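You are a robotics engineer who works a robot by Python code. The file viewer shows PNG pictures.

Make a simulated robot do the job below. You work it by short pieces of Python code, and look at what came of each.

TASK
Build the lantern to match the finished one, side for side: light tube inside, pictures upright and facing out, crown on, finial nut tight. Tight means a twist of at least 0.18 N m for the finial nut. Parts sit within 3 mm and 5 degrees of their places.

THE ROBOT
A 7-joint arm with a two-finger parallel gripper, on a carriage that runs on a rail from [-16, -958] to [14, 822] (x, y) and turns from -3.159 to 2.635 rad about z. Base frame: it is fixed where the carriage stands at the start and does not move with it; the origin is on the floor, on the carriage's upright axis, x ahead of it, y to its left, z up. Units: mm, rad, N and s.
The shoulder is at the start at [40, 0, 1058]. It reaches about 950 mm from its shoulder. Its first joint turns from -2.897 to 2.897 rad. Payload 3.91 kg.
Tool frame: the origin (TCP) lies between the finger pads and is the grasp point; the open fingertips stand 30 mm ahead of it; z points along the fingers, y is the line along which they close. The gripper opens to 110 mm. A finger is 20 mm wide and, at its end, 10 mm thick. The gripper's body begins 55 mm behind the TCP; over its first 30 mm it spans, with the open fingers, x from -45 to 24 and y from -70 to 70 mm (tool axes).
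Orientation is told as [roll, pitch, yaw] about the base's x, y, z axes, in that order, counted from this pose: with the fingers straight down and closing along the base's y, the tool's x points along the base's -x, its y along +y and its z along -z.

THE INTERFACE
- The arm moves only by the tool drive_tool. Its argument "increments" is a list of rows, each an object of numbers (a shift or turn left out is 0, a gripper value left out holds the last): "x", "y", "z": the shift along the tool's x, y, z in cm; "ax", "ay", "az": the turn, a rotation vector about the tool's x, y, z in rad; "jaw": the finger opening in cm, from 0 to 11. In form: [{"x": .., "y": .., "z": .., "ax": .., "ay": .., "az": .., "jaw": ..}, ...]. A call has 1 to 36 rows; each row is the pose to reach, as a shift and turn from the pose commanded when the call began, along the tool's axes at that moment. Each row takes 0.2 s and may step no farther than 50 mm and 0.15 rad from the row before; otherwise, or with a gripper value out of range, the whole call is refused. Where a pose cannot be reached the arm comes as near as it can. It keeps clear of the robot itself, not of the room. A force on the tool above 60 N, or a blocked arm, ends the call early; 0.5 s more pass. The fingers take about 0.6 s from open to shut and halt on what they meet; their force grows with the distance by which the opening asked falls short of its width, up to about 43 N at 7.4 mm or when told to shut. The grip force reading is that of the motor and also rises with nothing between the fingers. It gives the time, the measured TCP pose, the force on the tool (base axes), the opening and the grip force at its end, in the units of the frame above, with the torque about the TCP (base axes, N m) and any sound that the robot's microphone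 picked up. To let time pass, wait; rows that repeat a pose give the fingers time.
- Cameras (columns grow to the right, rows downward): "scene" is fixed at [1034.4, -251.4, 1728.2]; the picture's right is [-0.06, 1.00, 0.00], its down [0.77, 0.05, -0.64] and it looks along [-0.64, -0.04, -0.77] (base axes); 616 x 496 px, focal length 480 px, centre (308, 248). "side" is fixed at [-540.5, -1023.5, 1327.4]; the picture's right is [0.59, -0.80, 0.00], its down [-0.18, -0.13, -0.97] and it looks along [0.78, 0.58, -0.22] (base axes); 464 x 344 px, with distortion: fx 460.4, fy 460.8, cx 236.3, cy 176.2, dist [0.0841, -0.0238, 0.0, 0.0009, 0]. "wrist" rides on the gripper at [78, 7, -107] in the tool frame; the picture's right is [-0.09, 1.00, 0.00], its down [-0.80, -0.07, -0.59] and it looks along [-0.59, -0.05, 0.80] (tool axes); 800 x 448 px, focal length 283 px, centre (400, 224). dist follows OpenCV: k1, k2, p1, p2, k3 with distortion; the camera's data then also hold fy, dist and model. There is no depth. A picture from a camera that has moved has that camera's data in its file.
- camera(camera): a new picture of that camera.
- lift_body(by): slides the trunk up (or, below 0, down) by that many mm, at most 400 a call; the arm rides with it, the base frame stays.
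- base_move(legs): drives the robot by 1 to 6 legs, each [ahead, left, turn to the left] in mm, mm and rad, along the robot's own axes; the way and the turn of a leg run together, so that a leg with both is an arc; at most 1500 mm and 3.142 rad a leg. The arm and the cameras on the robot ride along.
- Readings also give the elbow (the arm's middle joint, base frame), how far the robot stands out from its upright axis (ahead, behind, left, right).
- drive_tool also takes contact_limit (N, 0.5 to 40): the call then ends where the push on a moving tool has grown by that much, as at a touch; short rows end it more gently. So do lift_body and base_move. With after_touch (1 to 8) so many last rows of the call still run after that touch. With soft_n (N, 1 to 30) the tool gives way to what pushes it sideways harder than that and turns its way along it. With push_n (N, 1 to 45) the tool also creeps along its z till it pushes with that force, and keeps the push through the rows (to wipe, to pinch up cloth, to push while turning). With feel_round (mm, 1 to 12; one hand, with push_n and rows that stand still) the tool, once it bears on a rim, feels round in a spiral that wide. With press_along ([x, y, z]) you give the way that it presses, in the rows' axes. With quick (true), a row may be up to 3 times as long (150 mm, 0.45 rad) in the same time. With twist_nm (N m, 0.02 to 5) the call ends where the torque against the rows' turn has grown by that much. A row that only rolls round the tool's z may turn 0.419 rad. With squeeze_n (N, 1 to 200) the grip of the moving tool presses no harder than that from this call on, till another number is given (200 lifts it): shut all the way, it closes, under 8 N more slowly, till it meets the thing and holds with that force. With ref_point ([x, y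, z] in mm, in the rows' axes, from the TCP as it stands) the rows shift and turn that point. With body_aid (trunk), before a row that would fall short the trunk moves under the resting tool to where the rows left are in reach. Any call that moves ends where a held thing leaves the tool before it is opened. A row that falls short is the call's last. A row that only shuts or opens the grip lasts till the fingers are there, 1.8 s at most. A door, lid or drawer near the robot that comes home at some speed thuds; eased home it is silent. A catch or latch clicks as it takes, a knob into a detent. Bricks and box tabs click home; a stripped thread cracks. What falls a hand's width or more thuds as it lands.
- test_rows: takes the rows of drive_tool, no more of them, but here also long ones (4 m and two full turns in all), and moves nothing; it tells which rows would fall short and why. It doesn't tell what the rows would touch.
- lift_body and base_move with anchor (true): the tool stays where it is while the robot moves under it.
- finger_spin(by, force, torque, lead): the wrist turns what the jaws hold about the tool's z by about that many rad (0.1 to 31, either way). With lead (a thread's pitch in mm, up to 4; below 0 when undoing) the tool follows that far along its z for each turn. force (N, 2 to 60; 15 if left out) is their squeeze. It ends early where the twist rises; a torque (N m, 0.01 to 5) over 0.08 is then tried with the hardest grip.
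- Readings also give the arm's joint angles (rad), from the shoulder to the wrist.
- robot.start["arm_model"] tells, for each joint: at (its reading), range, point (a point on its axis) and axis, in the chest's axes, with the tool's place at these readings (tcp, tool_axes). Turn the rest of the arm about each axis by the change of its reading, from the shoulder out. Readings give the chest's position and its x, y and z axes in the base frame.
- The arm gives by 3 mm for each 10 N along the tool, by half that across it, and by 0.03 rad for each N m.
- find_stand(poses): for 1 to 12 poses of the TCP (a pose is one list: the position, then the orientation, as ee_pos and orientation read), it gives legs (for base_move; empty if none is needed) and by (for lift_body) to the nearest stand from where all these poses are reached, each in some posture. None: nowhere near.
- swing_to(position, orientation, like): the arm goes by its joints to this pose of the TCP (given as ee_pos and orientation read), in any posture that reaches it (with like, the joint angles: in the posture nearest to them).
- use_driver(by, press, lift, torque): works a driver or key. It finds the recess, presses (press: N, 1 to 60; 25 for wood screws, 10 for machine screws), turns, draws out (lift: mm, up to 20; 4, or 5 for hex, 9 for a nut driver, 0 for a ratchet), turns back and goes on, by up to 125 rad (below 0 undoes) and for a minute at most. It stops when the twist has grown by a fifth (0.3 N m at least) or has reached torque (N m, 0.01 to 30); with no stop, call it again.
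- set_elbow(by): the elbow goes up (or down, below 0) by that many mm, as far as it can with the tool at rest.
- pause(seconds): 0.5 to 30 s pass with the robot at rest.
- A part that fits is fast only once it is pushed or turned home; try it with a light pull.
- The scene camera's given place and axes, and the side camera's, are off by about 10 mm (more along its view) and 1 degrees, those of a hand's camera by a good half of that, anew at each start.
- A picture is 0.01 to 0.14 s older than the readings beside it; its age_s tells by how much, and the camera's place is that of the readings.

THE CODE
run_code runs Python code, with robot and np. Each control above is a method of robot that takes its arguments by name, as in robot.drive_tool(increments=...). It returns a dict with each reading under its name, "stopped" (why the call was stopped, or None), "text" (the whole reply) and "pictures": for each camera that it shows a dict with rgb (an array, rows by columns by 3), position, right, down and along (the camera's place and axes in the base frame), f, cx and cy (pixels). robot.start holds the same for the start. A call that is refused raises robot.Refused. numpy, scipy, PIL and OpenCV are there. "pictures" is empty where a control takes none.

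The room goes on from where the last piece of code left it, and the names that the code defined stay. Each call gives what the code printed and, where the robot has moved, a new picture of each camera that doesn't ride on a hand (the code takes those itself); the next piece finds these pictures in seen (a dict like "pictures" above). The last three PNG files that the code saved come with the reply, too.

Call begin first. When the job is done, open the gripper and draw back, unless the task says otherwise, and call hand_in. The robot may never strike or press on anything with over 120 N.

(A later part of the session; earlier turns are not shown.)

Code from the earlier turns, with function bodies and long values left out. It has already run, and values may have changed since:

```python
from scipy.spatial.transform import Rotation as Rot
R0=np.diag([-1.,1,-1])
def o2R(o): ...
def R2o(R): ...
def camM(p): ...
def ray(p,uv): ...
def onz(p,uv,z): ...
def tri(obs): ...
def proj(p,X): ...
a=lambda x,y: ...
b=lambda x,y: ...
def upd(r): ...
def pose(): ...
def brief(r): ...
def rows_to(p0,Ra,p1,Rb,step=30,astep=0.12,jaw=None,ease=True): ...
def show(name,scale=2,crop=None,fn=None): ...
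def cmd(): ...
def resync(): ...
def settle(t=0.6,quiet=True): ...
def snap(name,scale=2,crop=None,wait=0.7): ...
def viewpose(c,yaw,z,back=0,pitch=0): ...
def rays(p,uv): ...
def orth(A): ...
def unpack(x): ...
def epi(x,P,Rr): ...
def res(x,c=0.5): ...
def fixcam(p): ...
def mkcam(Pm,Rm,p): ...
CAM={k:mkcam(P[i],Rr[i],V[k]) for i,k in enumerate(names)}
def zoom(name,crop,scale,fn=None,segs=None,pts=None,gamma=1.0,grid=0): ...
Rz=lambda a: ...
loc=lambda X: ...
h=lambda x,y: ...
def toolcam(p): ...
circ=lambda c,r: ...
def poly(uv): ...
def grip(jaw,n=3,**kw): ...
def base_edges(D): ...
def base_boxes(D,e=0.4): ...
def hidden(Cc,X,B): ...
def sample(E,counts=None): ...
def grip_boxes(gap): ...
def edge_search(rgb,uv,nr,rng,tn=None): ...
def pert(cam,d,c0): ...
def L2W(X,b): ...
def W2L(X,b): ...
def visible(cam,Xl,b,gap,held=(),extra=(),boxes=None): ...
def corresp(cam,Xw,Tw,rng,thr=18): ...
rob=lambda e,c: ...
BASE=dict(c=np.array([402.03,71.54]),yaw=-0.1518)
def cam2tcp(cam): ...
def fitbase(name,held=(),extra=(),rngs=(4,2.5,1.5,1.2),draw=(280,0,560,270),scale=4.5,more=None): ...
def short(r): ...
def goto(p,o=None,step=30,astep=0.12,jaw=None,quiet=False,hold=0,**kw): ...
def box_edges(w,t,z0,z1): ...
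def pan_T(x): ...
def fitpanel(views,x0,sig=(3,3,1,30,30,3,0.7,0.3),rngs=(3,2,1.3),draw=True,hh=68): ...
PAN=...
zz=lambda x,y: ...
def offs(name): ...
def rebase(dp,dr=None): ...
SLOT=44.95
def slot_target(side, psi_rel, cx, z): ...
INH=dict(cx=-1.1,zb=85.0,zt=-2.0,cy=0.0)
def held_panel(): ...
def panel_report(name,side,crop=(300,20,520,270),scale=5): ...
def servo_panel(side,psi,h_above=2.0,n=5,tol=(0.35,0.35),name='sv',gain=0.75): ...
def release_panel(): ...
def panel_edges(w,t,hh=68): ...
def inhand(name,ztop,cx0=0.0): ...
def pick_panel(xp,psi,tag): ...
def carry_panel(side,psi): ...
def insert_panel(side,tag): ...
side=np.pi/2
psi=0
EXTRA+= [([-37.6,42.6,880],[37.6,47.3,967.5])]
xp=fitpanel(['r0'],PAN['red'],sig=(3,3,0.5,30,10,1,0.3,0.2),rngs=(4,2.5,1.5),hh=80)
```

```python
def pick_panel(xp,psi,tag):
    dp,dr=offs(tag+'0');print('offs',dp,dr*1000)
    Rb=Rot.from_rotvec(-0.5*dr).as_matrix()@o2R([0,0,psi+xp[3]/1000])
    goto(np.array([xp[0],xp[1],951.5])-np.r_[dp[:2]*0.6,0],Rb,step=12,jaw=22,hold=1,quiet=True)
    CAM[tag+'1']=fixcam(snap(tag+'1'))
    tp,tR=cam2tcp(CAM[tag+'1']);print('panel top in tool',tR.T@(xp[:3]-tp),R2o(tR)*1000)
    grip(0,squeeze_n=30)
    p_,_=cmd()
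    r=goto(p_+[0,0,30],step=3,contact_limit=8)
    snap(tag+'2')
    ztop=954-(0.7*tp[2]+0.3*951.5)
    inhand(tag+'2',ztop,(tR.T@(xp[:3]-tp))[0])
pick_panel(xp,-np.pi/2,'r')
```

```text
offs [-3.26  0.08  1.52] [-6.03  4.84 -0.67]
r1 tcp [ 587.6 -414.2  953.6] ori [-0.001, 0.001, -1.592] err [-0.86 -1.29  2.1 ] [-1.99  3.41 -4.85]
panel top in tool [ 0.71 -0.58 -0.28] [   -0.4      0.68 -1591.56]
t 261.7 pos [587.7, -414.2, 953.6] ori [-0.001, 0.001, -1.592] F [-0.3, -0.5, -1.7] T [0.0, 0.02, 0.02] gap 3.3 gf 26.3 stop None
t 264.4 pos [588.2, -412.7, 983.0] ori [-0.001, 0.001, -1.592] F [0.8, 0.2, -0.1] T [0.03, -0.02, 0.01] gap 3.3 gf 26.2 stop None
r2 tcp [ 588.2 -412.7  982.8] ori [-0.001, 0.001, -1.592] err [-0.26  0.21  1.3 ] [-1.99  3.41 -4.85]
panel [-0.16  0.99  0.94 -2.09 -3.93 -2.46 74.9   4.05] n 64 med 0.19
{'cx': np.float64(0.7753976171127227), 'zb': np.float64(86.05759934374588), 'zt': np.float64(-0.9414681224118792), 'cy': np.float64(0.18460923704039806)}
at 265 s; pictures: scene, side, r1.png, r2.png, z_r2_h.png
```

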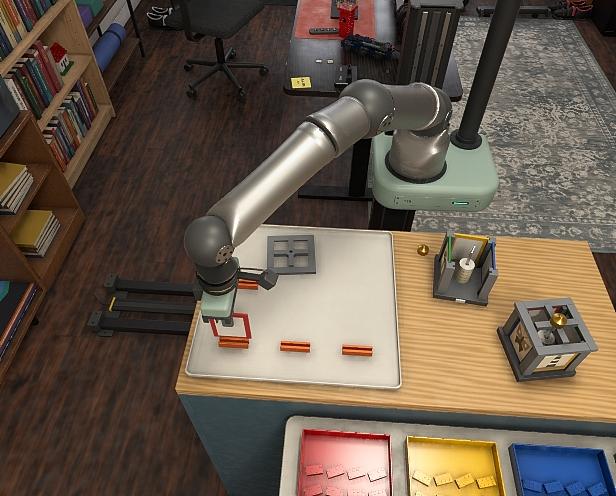

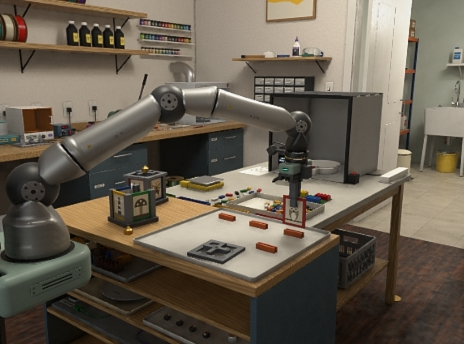

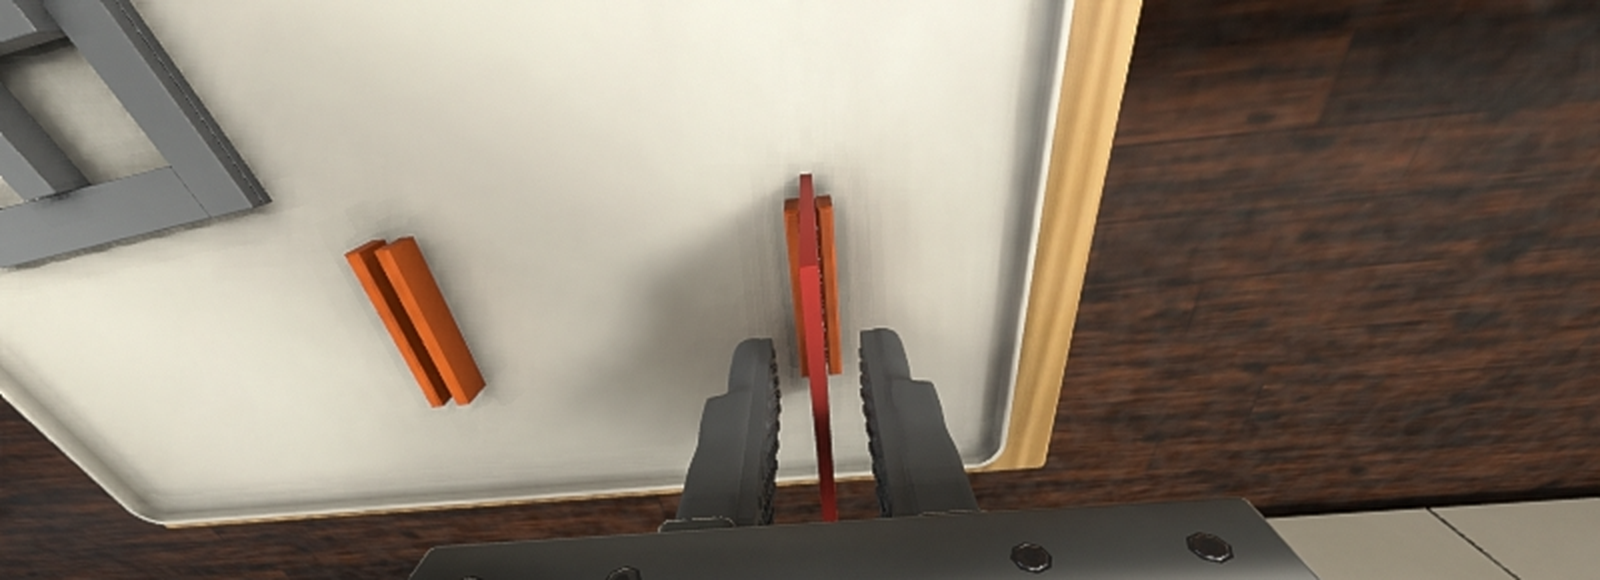

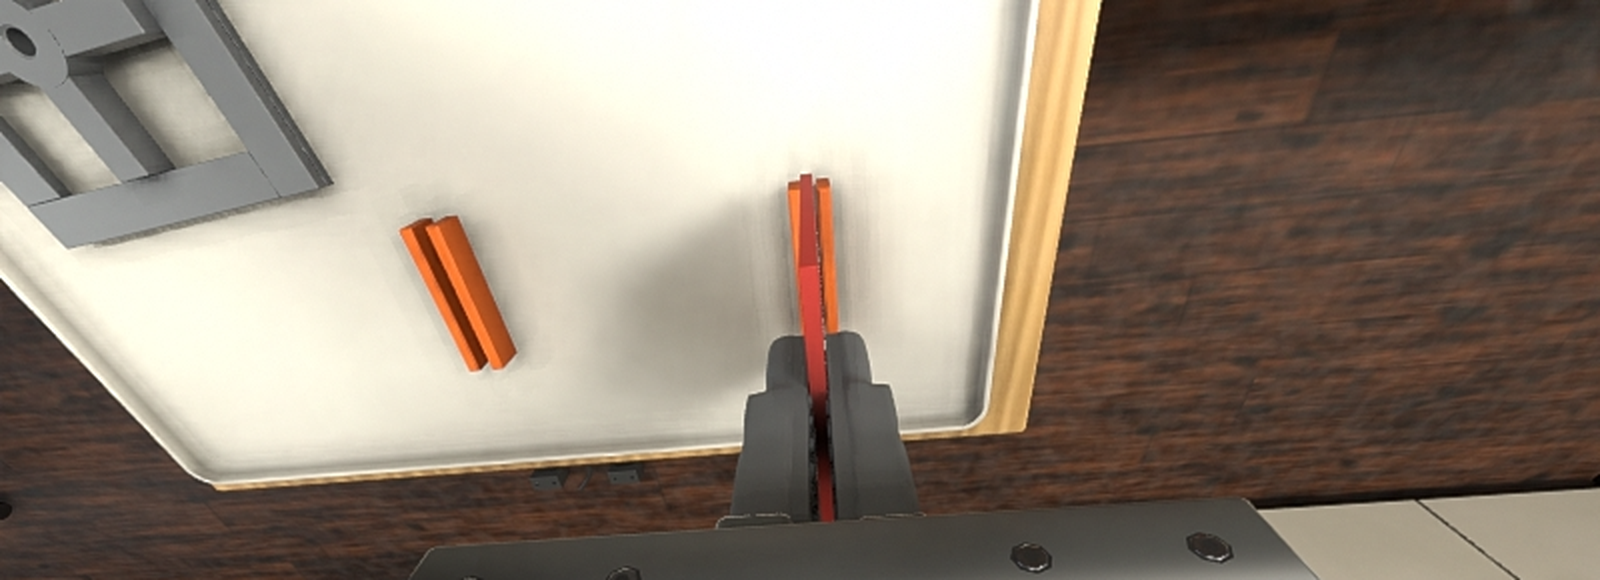

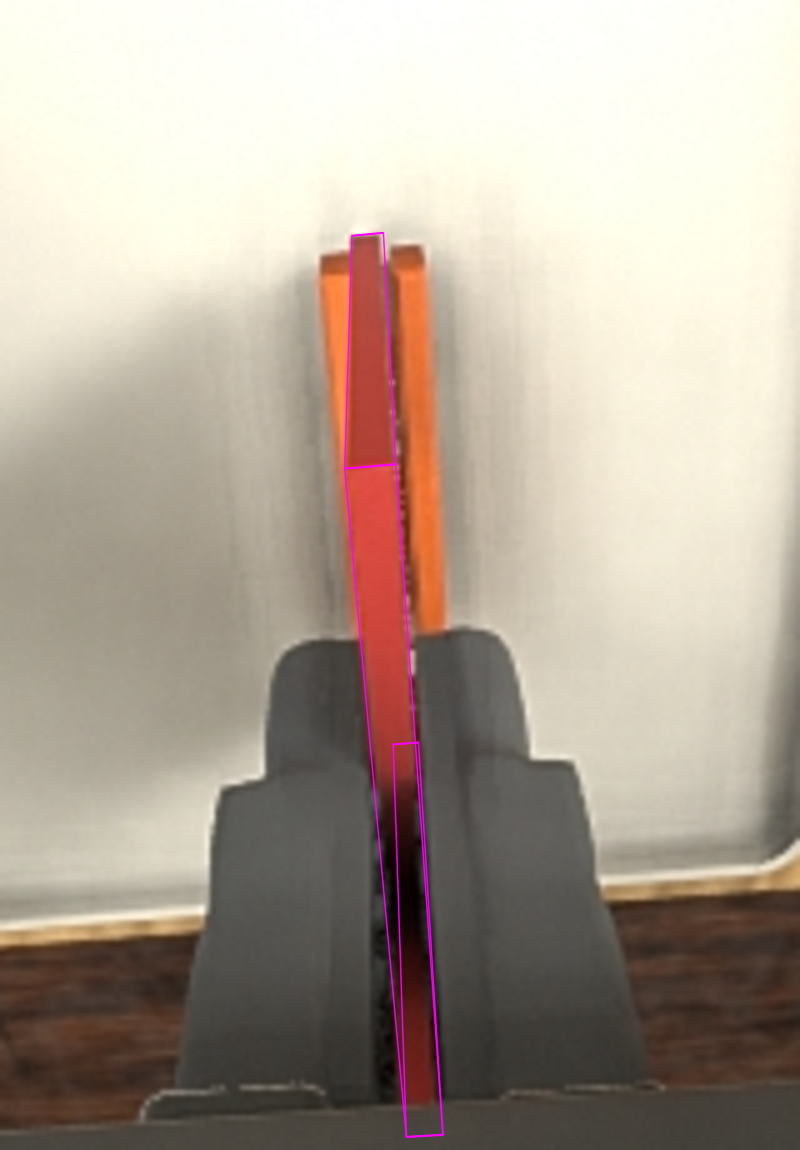

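```python
INH.update(cy=0.0,cx=0.65)
side=0.0;psi=np.pi/2
carry_panel(side,psi)
ok=servo_panel(side,psi,n=5,tol=(0.5,0.5),gain=0.6)
```

```text
sv tcp [ 447.6   65.6 1061.1] ori [-0.004, -0.001, 1.42] err [1.04 0.21 0.44] [ 0.39 -4.11  1.  ]
sv fit n 170 of 248 med 0.19 d [-0.89  0.11  0.3   0.32 -0.53 -3.69] | true-cmd [ 0.01 -0.09  1.39] [-0.16 -2.25 -4.28]
 bottom ends (out-slot, along, z-top): [[0.05, -37.52, 7.38], [0.37, 37.38, 7.4]] err [ 0.21 -0.07] tool z lean [2.25 0.18]
sv tcp [ 445.6   65.3 1057.6] ori [-0.004, -0.001, 1.42] err [-0.84 -0.15  2.33] [ 0.39 -4.11  1.  ]
sv fit n 175 of 247 med 0.19 d [ 0.23 -1.02 -0.18  0.01 -0.55 -3.69] | true-cmd [-0.49 -0.72  2.19] [-0.37 -1.43 -3.28]
 bottom ends (out-slot, along, z-top): [[-0.5, -38.2, 2.8], [-0.26, 36.69, 2.79]] err [-0.38 -0.76] tool z lean [ 1.47 -0.15]
sv tcp [ 447.7   66.3 1057.3] ori [-0.004, -0.001, 1.42] err [0.96 0.44 2.03] [ 0.39 -4.11  1.  ]
sv fit n 159 of 245 med 0.15 d [-1.02 -1.12  0.35 -0.09 -0.6  -3.43] | true-cmd [-0.04 -1.06  1.54] [ 0.11 -3.42 -2.97]
 bottom ends (out-slot, along, z-top): [[0.4, -37.95, 2.13], [0.62, 36.95, 2.17]] err [ 0.51 -0.5 ] tool z lean [3.37 0.62]
sv tcp [ 447.    65.8 1055.1] ori [-0.004, 0.001, 1.42] err [ 0.52 -0.41 -0.17] [-1.59 -3.8   1.01]
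sv fit n 166 of 247 med 0.19 d [-0.31 -0.05  0.14 -0.1  -0.47 -2.04] | true-cmd [ 0.2  -0.    0.53] [-1.08 -2.75 -2.52]
 bottom ends (out-slot, along, z-top): [[0.14, -36.68, 1.16], [0.33, 38.22, 1.12]] err [0.24 0.77] tool z lean [ 2.88 -0.66]
sv tcp [ 445.6   66.4 1056.2] ori [-0.004, -0.001, 1.42] err [-0.67  0.63  0.07] [ 0.39 -4.11  1.  ]
sv fit n 171 of 246 med 0.19 d [ 1.07 -1.24  0.18  0.17 -0.92 -3.01] | true-cmd [-0.4  -0.81  0.67] [ 0.04 -1.96 -3.66]
 bottom ends (out-slot, along, z-top): [[-0.6, -37.94, 2.13], [-0.32, 36.96, 2.16]] err [-0.46 -0.49] tool z lean [1.93 0.33]
aligned
at 281 s; pictures: scene, side, sv.png, z_sv.png
```

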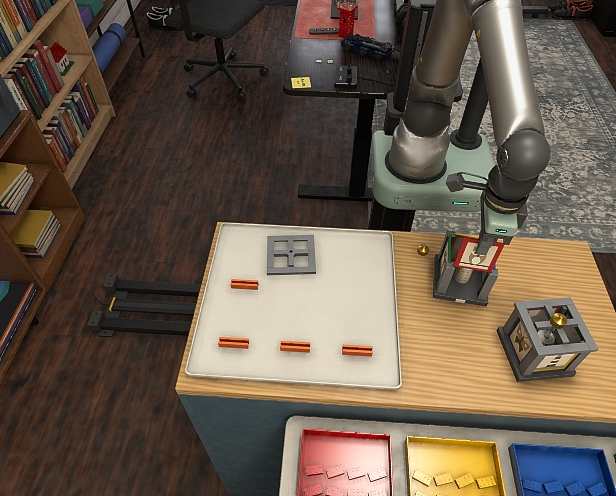

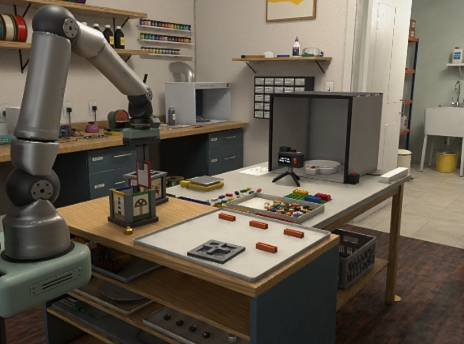

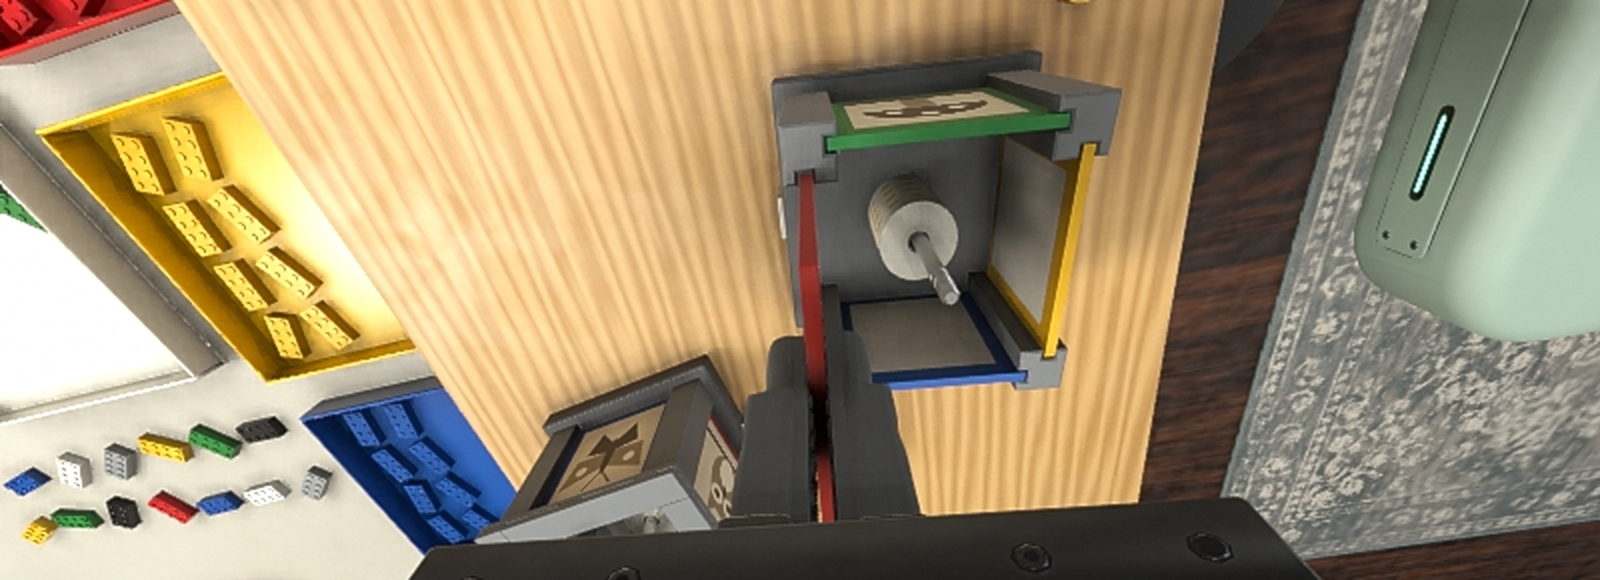

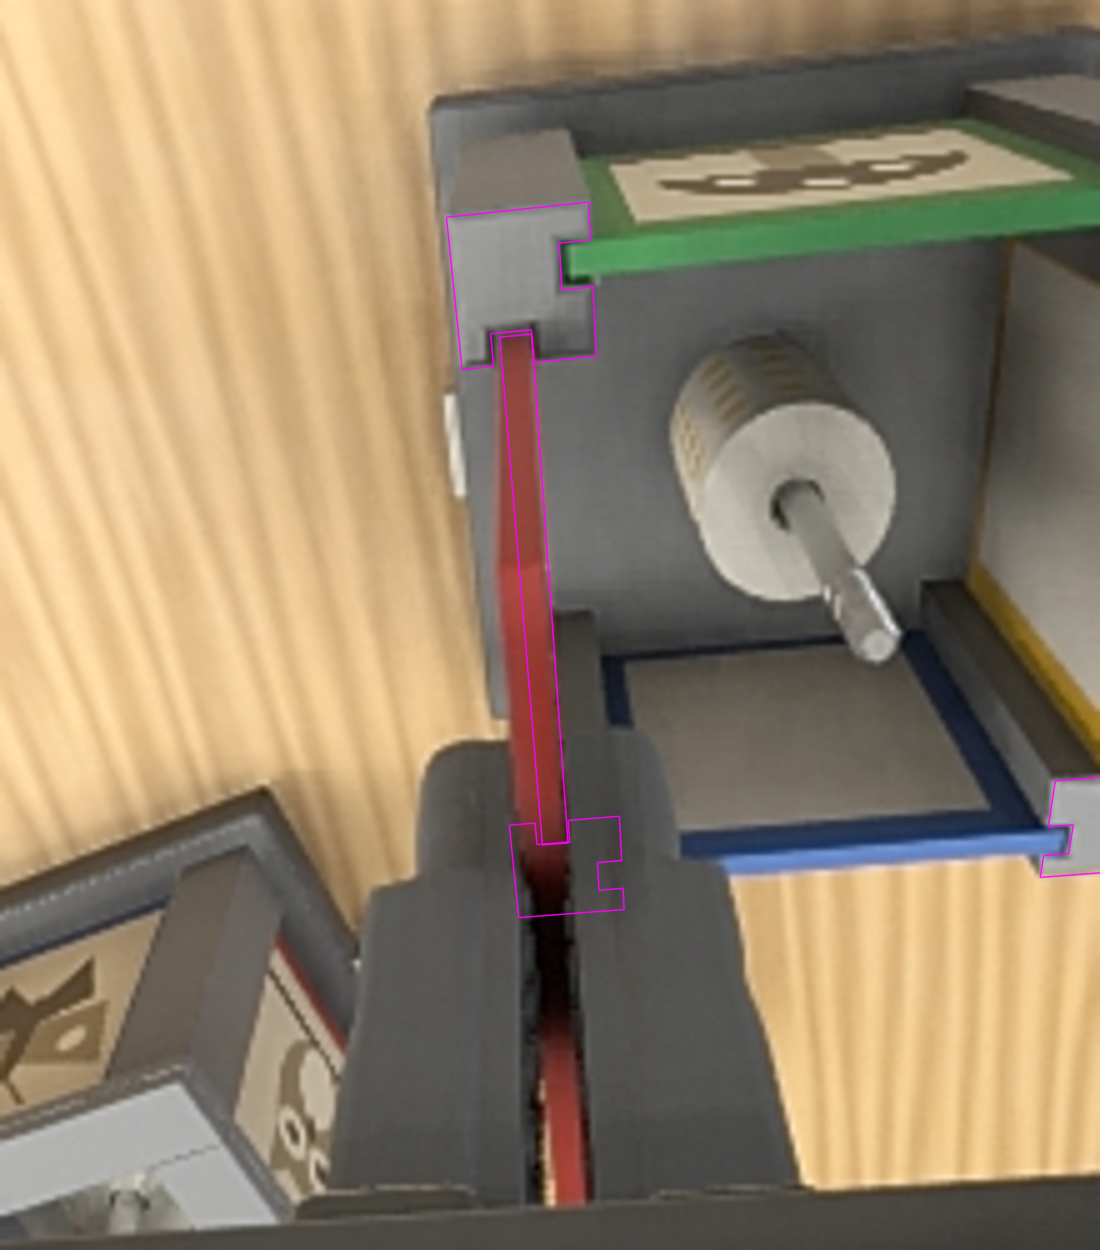

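```python
insert_panel(side,'r')
```

```text
t 283.8 pos [445.3, 66.1, 1048.3] ori [-0.004, -0.001, 1.42] F [0.4, 1.3, -0.8] T [0.0, -0.04, 0.01] gap 3.3 gf 26.7 stop None
r5 tcp [ 445.3   66.  1048.3] ori [-0.004, -0.001, 1.42] err [-0.97  0.23  2.17] [ 0.39 -4.11  1.  ]
r5 fit n 161 of 244 med 0.17 d [ 1.12 -0.03  0.17  0.14 -0.41 -1.3 ] | true-cmd [-0.5  -0.07  1.87] [-0.24 -3.   -0.86]
 bottom ends (out-slot, along, z-top): [[-0.61, -37.24, -6.66], [-0.55, 37.66, -6.65]] err [-0.58  0.21] tool z lean [3.   0.21]
t 289.1 pos [447.3, 65.6, 973.6] ori [-0.002, -0.001, 1.42] F [0.5, 0.0, -0.1] T [-0.02, -0.05, -0.01] gap 3.3 gf 26.3 stop None
t 292.0 pos [446.6, 65.4, 967.0] ori [-0.006, -0.001, 1.419] F [0.2, 0.1, 0.0] T [0.01, 0.01, 0.0] gap 3.3 gf 26.7 stop stopped in row 12: the force on the tool changed by as much as was asked; the commanded pose now lies on the row's line, as far along as the tool got
stopped in row 12: the force on the tool changed by as much as was asked; the commanded pose now lies on the row's line, as far along as the tool got
t 292.6 pos [446.9, 65.4, 967.1] ori [0.004, 0.001, 1.419] F [-0.3, 0.3, 0.1] T [0.02, 0.03, -0.02] gap 3.3 gf 27.0 stop None
mean force: [0.46, -0.05, 0.11]
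r6 tcp [446.9  65.4 967.1] ori [0.004, 0.001, 1.419] err [ 0.36 -0.22  0.1 ] [-0.38  4.11  0.  ]
r6 fit n 115 of 185 med 0.16 d [-0.01 -0.16  0.86  0.56 -0.18  0.17] | true-cmd [-0.22 -0.39  1.65] [-1.56  3.23  0.05]
 bottom ends (out-slot, along, z-top): [[-0.47, -37.81, -85.93], [-0.48, 37.09, -86.08]] err [-0.48 -0.36] tool z lean [-2.96 -2.03]
at 293 s; pictures: scene, side, z_r5.png, r6.png, z_r6.png
```

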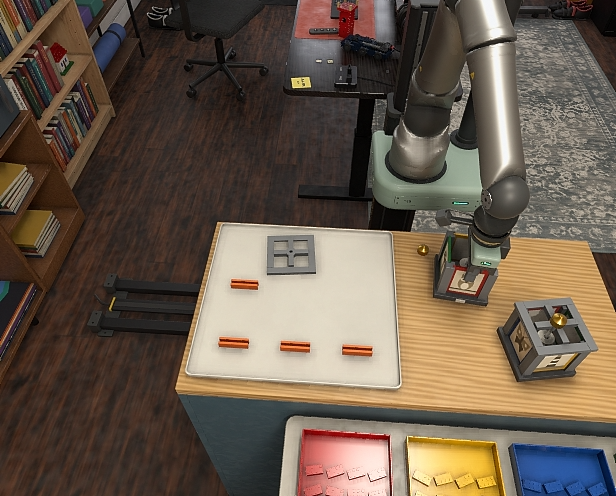

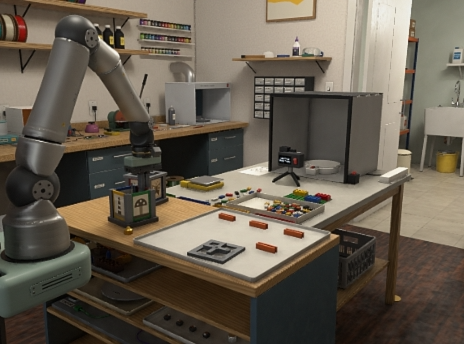

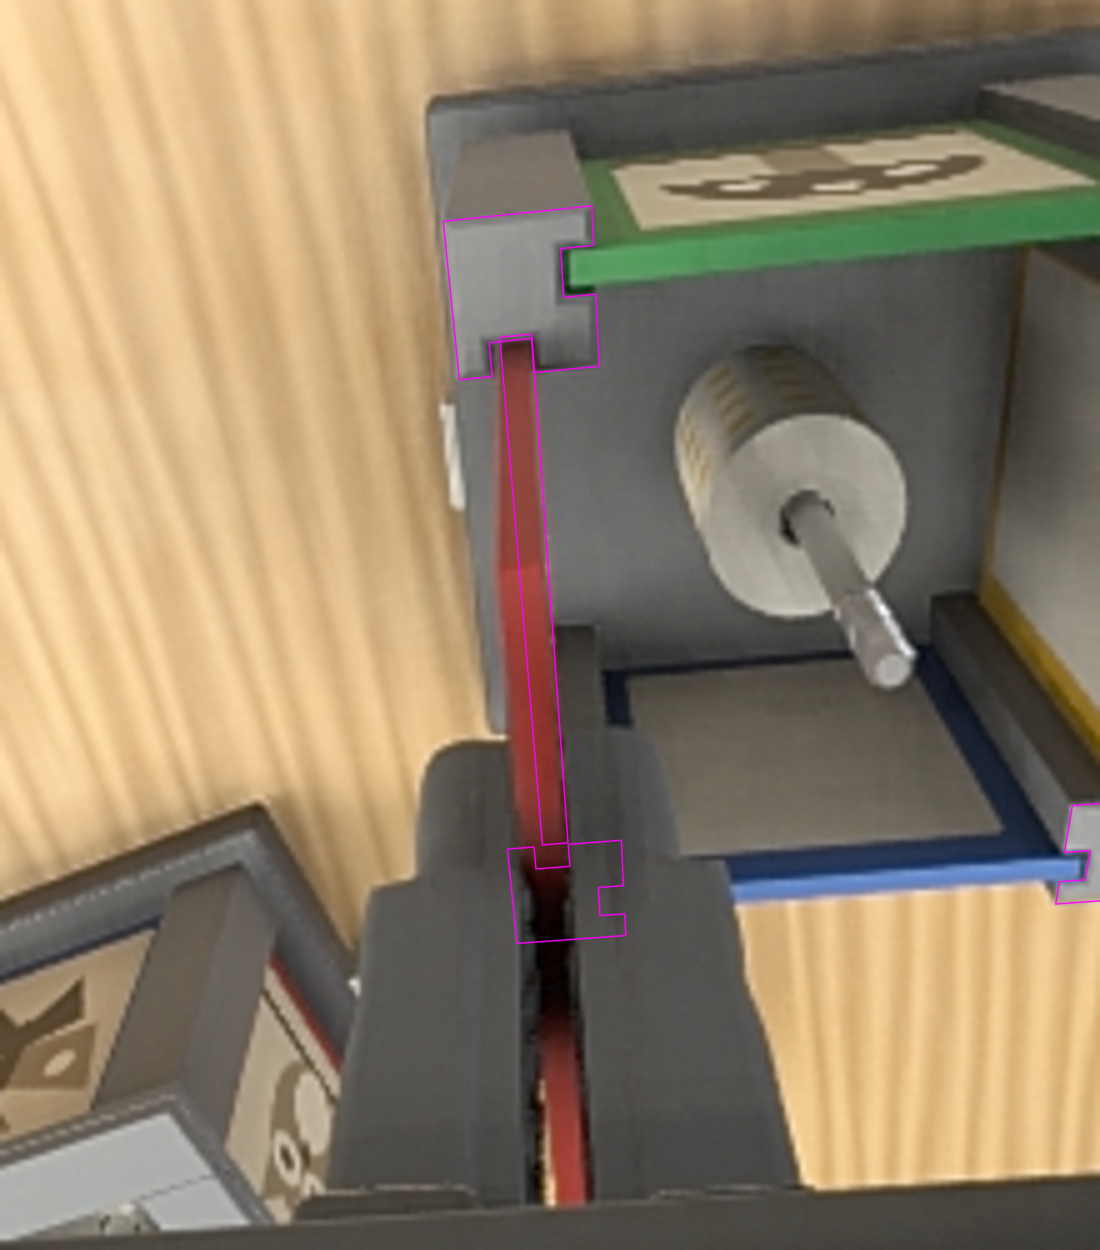

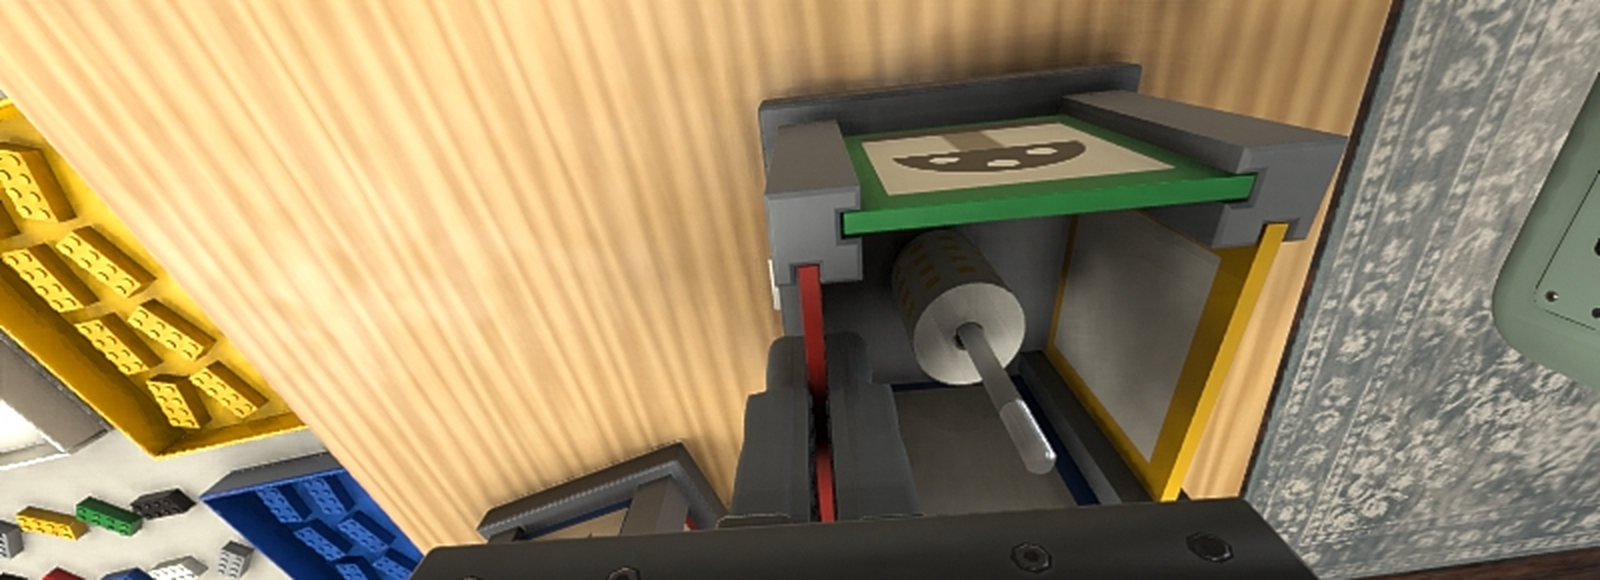

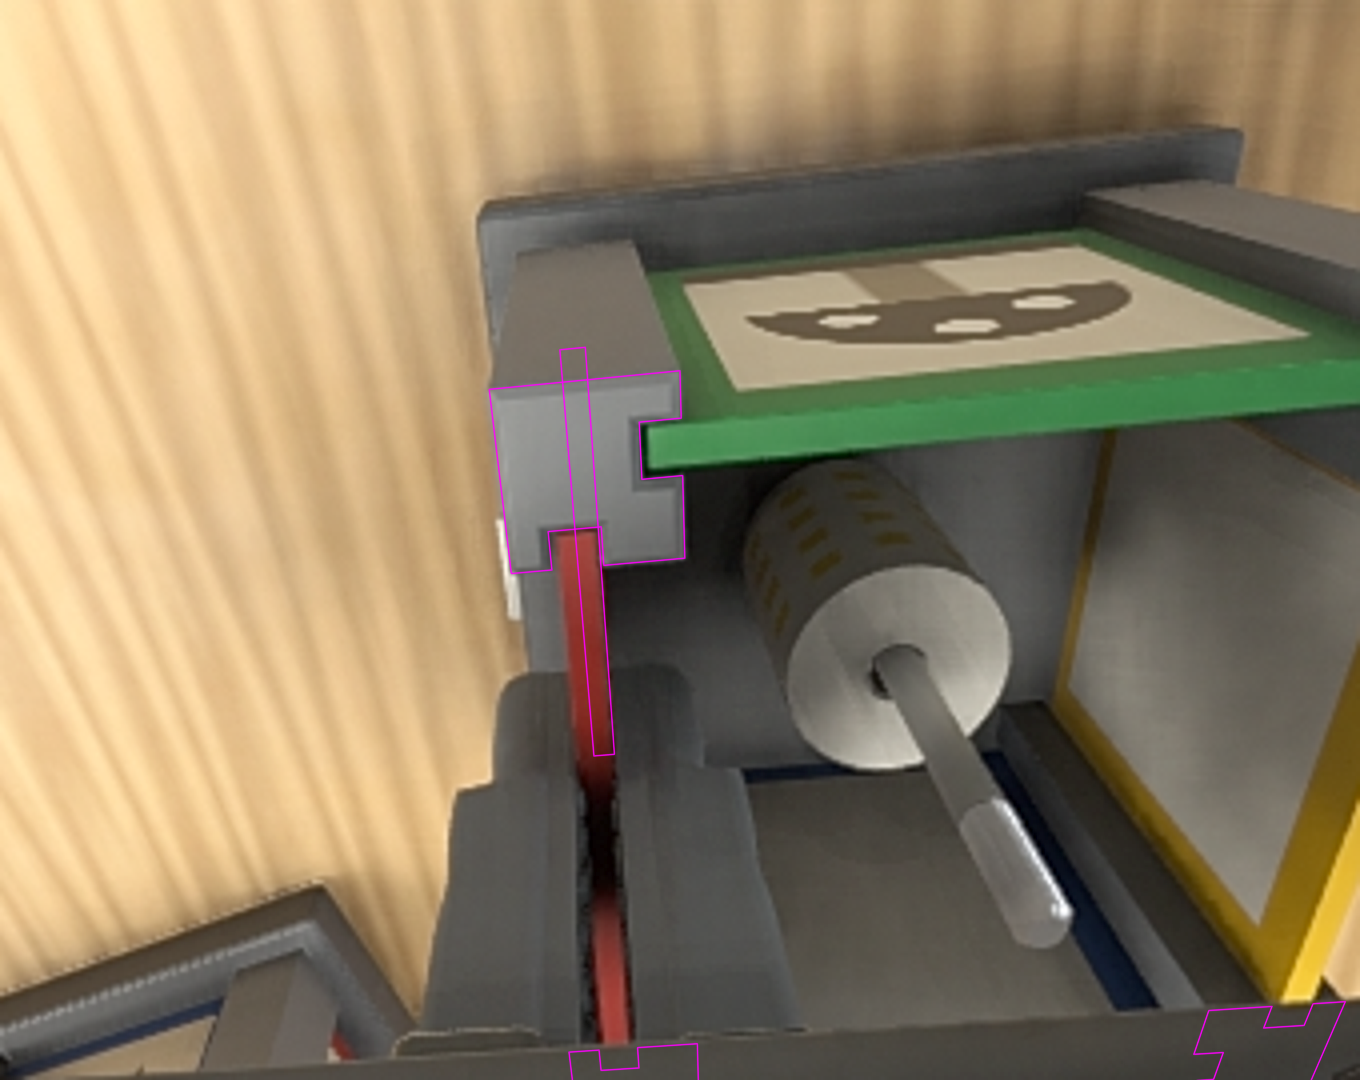

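```python
release_panel()
EXTRA+= [([42.6,-37.6,880],[47.3,37.6,967.5])]
rebase(np.array([0,0,1.2]))
goto([*BASE['c'],1045],[0,0,BASE['yaw']+np.pi/2],jaw=110,quiet=True);snap('k0');fitbase('k0',extra=EXTRA,draw=None)
goto([*BASE['c'],1045],[0,0,BASE['yaw']],quiet=True);snap('k1');fitbase('k1',extra=EXTRA,draw=None)
for nm,sd in [('owl',0),('butterfly',np.pi/2),('lighthouse',np.pi),('mushroom',-np.pi/2)]:
    c=L2W(np.array([SLOT*np.cos(sd),SLOT*np.sin(sd),968]),BASE);print(nm,c)
    x_=fitpanel(['k0','k1'],[*c,(BASE['yaw']+sd)*1000,0,0],sig=(1,1,3,10,5,5,.1,.1),rngs=(2,1.3),draw=False,hh=4)
goto([500,150,1075],[0,0,0.2],quiet=True)
goto([570,195,1050],[0,0,0.2],quiet=True);CAM['f0']=fixcam(snap('f0'))
goto([520,185,1050],Rz(0.2)@Rot.from_euler('y',-0.5).as_matrix()@R0,quiet=True);CAM['f1']=fixcam(snap('f1'))
show('k1');zoom('f0',(260,0,560,270),4.5,gamma=0.8);zoom('f1',(260,0,560,270),4.5,gamma=0.8);
```

```text
t 293.5 pos [446.9, 65.5, 967.1] ori [0.004, 0.001, 1.419] F [-0.3, 0.5, -0.2] T [0.01, -0.03, -0.01] gap 16.2 gf 0.1 stop None
k0 tcp [ 402.6   70.3 1045.3] ori [0.002, -0.001, 1.419] err [ 0.57 -1.24  0.3 ] [1.29 1.83 0.  ]
k0 fit n 217 of 289 med 0.21 d [-0.49  0.28 -0.23  0.09 -0.1  -0.27] | true-cmd [ 0.03 -0.29  0.26] [-0.1   2.61 -0.5 ]
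k1 tcp [ 402.8   71.2 1045.2] ori [0.0, 0.001, -0.152] err [ 0.77 -0.34  0.2 ] [ 0.15  0.99 -0.2 ]
k1 fit n 208 of 289 med 0.12 d [-0.01  0.46 -0.18 -0.27 -0.62  1.14] | true-cmd [-0.57  0.11 -0.69] [ 0.74  2.18 -0.08]
owl [446.46  64.74 968.  ]
panel [ 445.92   64.44  968.27 -153.01    0.77   -2.28   74.86    3.93] n 205 med 0.09
butterfly [408.83 115.97 968.  ]
panel [ 408.65  116.51  967.95 1418.83    0.54   -4.44   74.94    3.96] n 211 med 0.07
lighthouse [357.6   78.34 968.  ]
panel [ 357.31   77.99  968.21 2991.3     0.22    1.     74.88    4.02] n 204 med 0.07
mushroom [395.23  27.11 968.  ]
panel [  394.68    26.96   968.19 -1723.11     0.14     0.07    74.92     3.91] n 205 med 0.06
f0 tcp [ 569.3  195.2 1050.3] ori [-0.003, 0.004, 0.196] err [-0.7  0.2  0.3] [-3.73  3.33 -3.99]
f1 tcp [ 519.7  185.1 1048.7] ori [-0.001, -0.501, 0.195] err [-0.3  0.1 -1.3] [-0.66 -1.15 -5.48]
at 309 s; pictures: scene, side, k1.png, z_f0.png, z_f1.png
```

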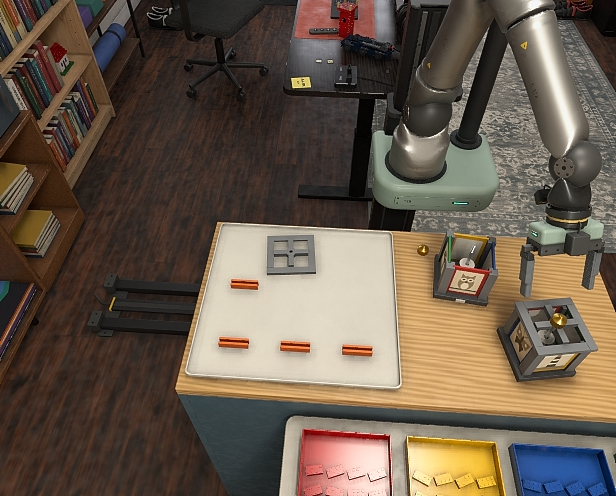

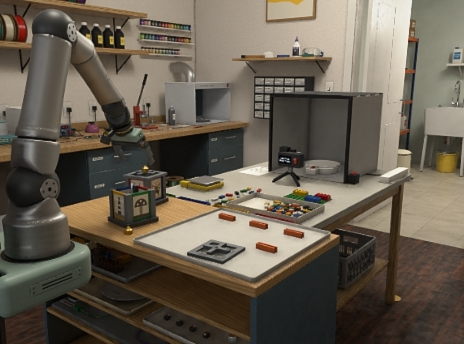

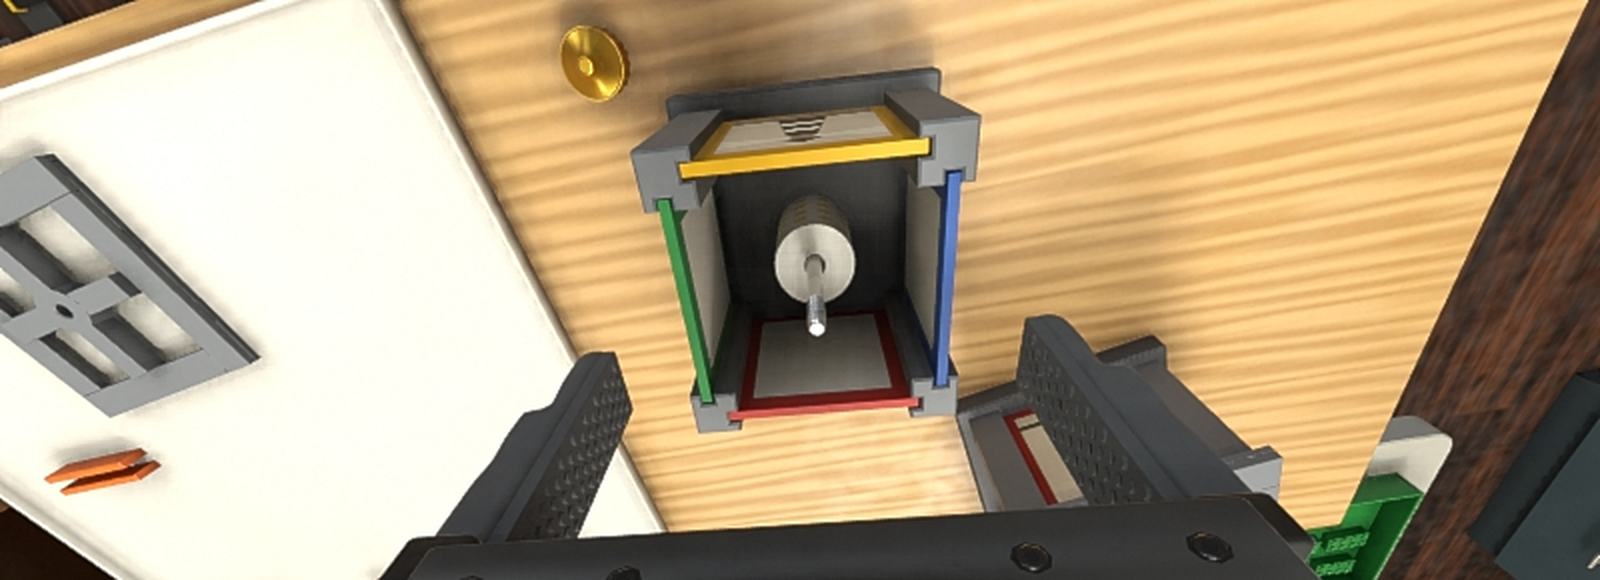

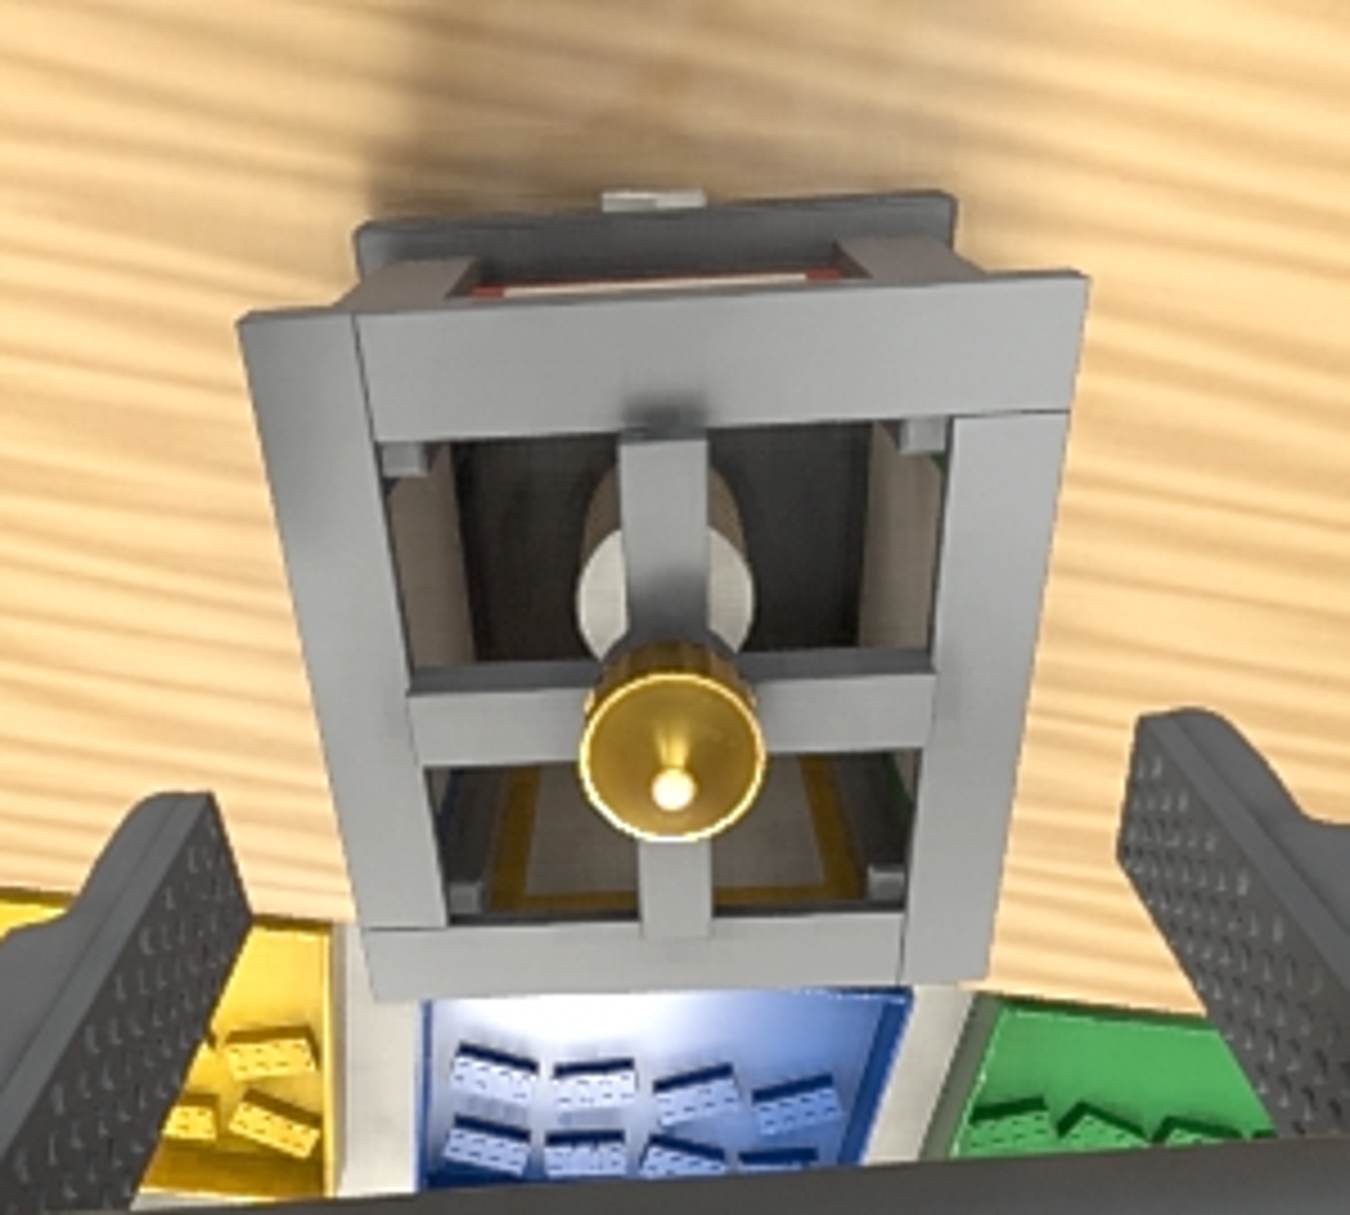

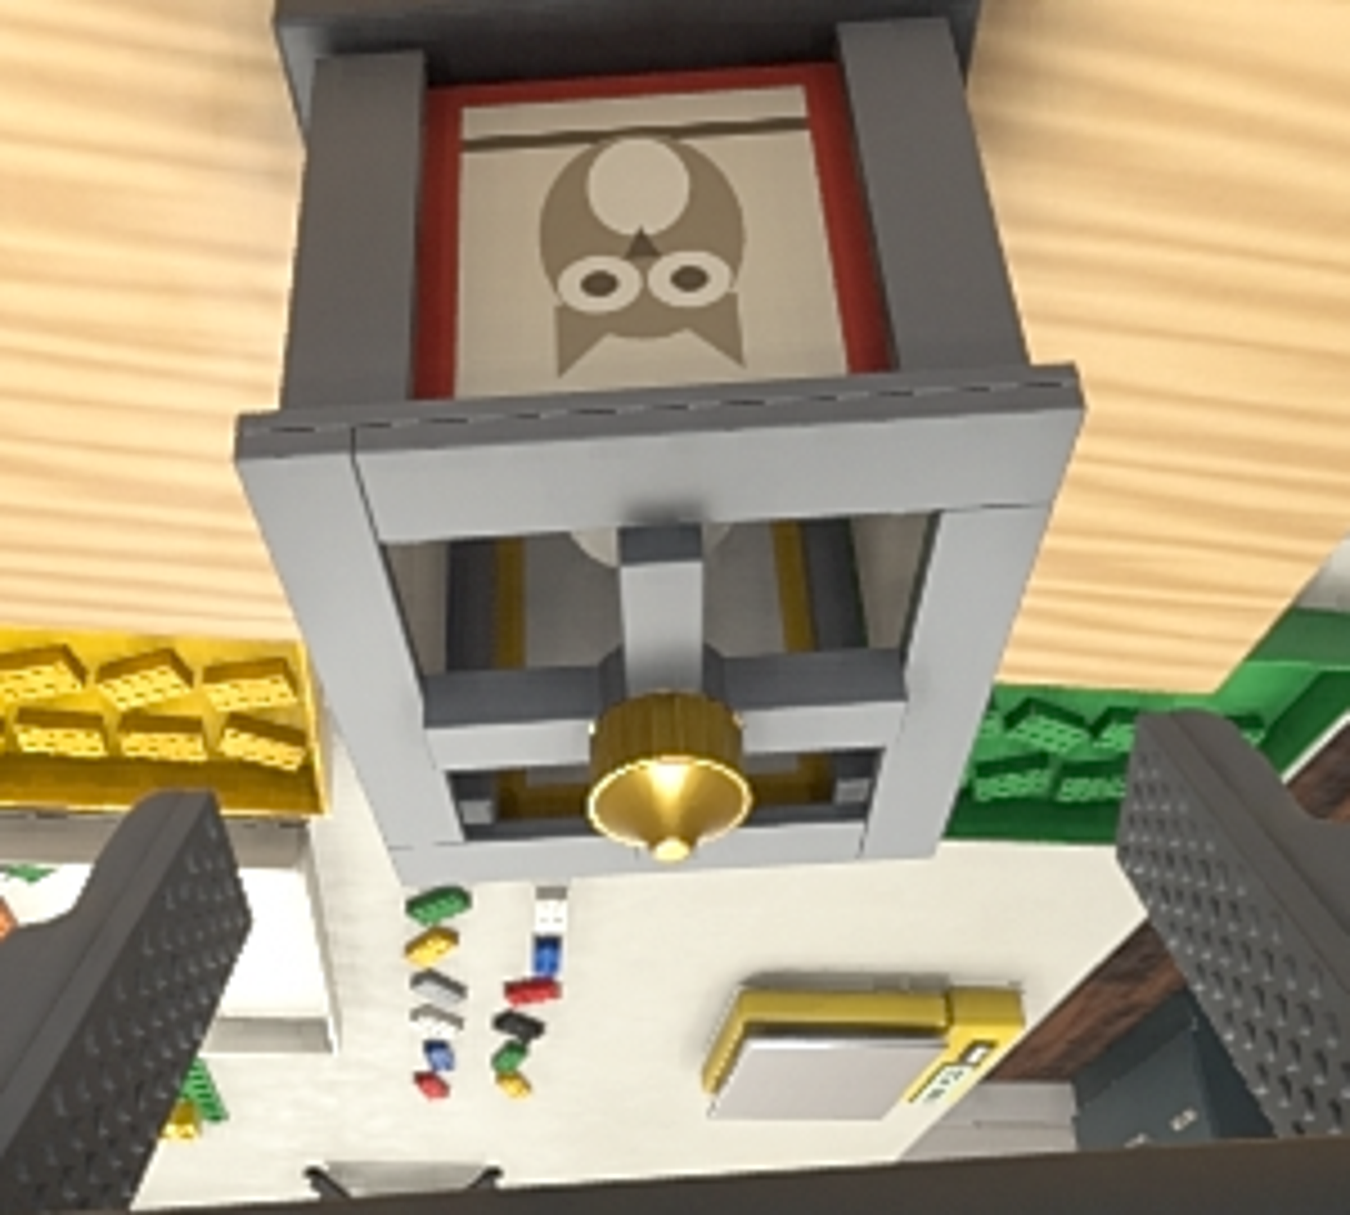

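```python
goto([480,100,1075],[0,0,0.1],quiet=True)
goto([380,-250,1050],[0,0,0.08],quiet=True)
goto([352,-314,970],quiet=True,step=20);CAM['w0']=fixcam(snap('w0'))
goto([350,-314,970],[0,0,0.08-np.pi/2],quiet=True);CAM['w1']=fixcam(snap('w1'))
goto([350,-280,950],Rz(0.08-np.pi/2)@Rot.from_euler('y',-0.55).as_matrix()@R0,quiet=True);CAM['w2']=fixcam(snap('w2'))
zw0=zoom('w0',(260,0,560,270),4.5,gamma=0.8);zw1=zoom('w1',(260,0,560,270),4.5,gamma=0.8);zw2=zoom('w2',(260,0,560,270),4.5,gamma=0.8)
```

```text
w0 tcp [ 352.3 -313.1  970. ] ori [0.0, 0.0, 0.077] err [0.3 0.9 0. ] [ 0.  0. -3.]
w1 tcp [ 350.5 -314.7  969.4] ori [0.001, -0.002, -1.494] err [ 0.5 -0.7 -0.6] [-1.92 -1.15 -3.2 ]
w2 tcp [ 349.7 -281.3  950.8] ori [-0.002, -0.55, -1.492] err [-0.3 -1.3  0.8] [-0.14  1.7  -2.25]
at 324 s; pictures: scene, side, z_w0.png, z_w1.png, z_w2.png
```

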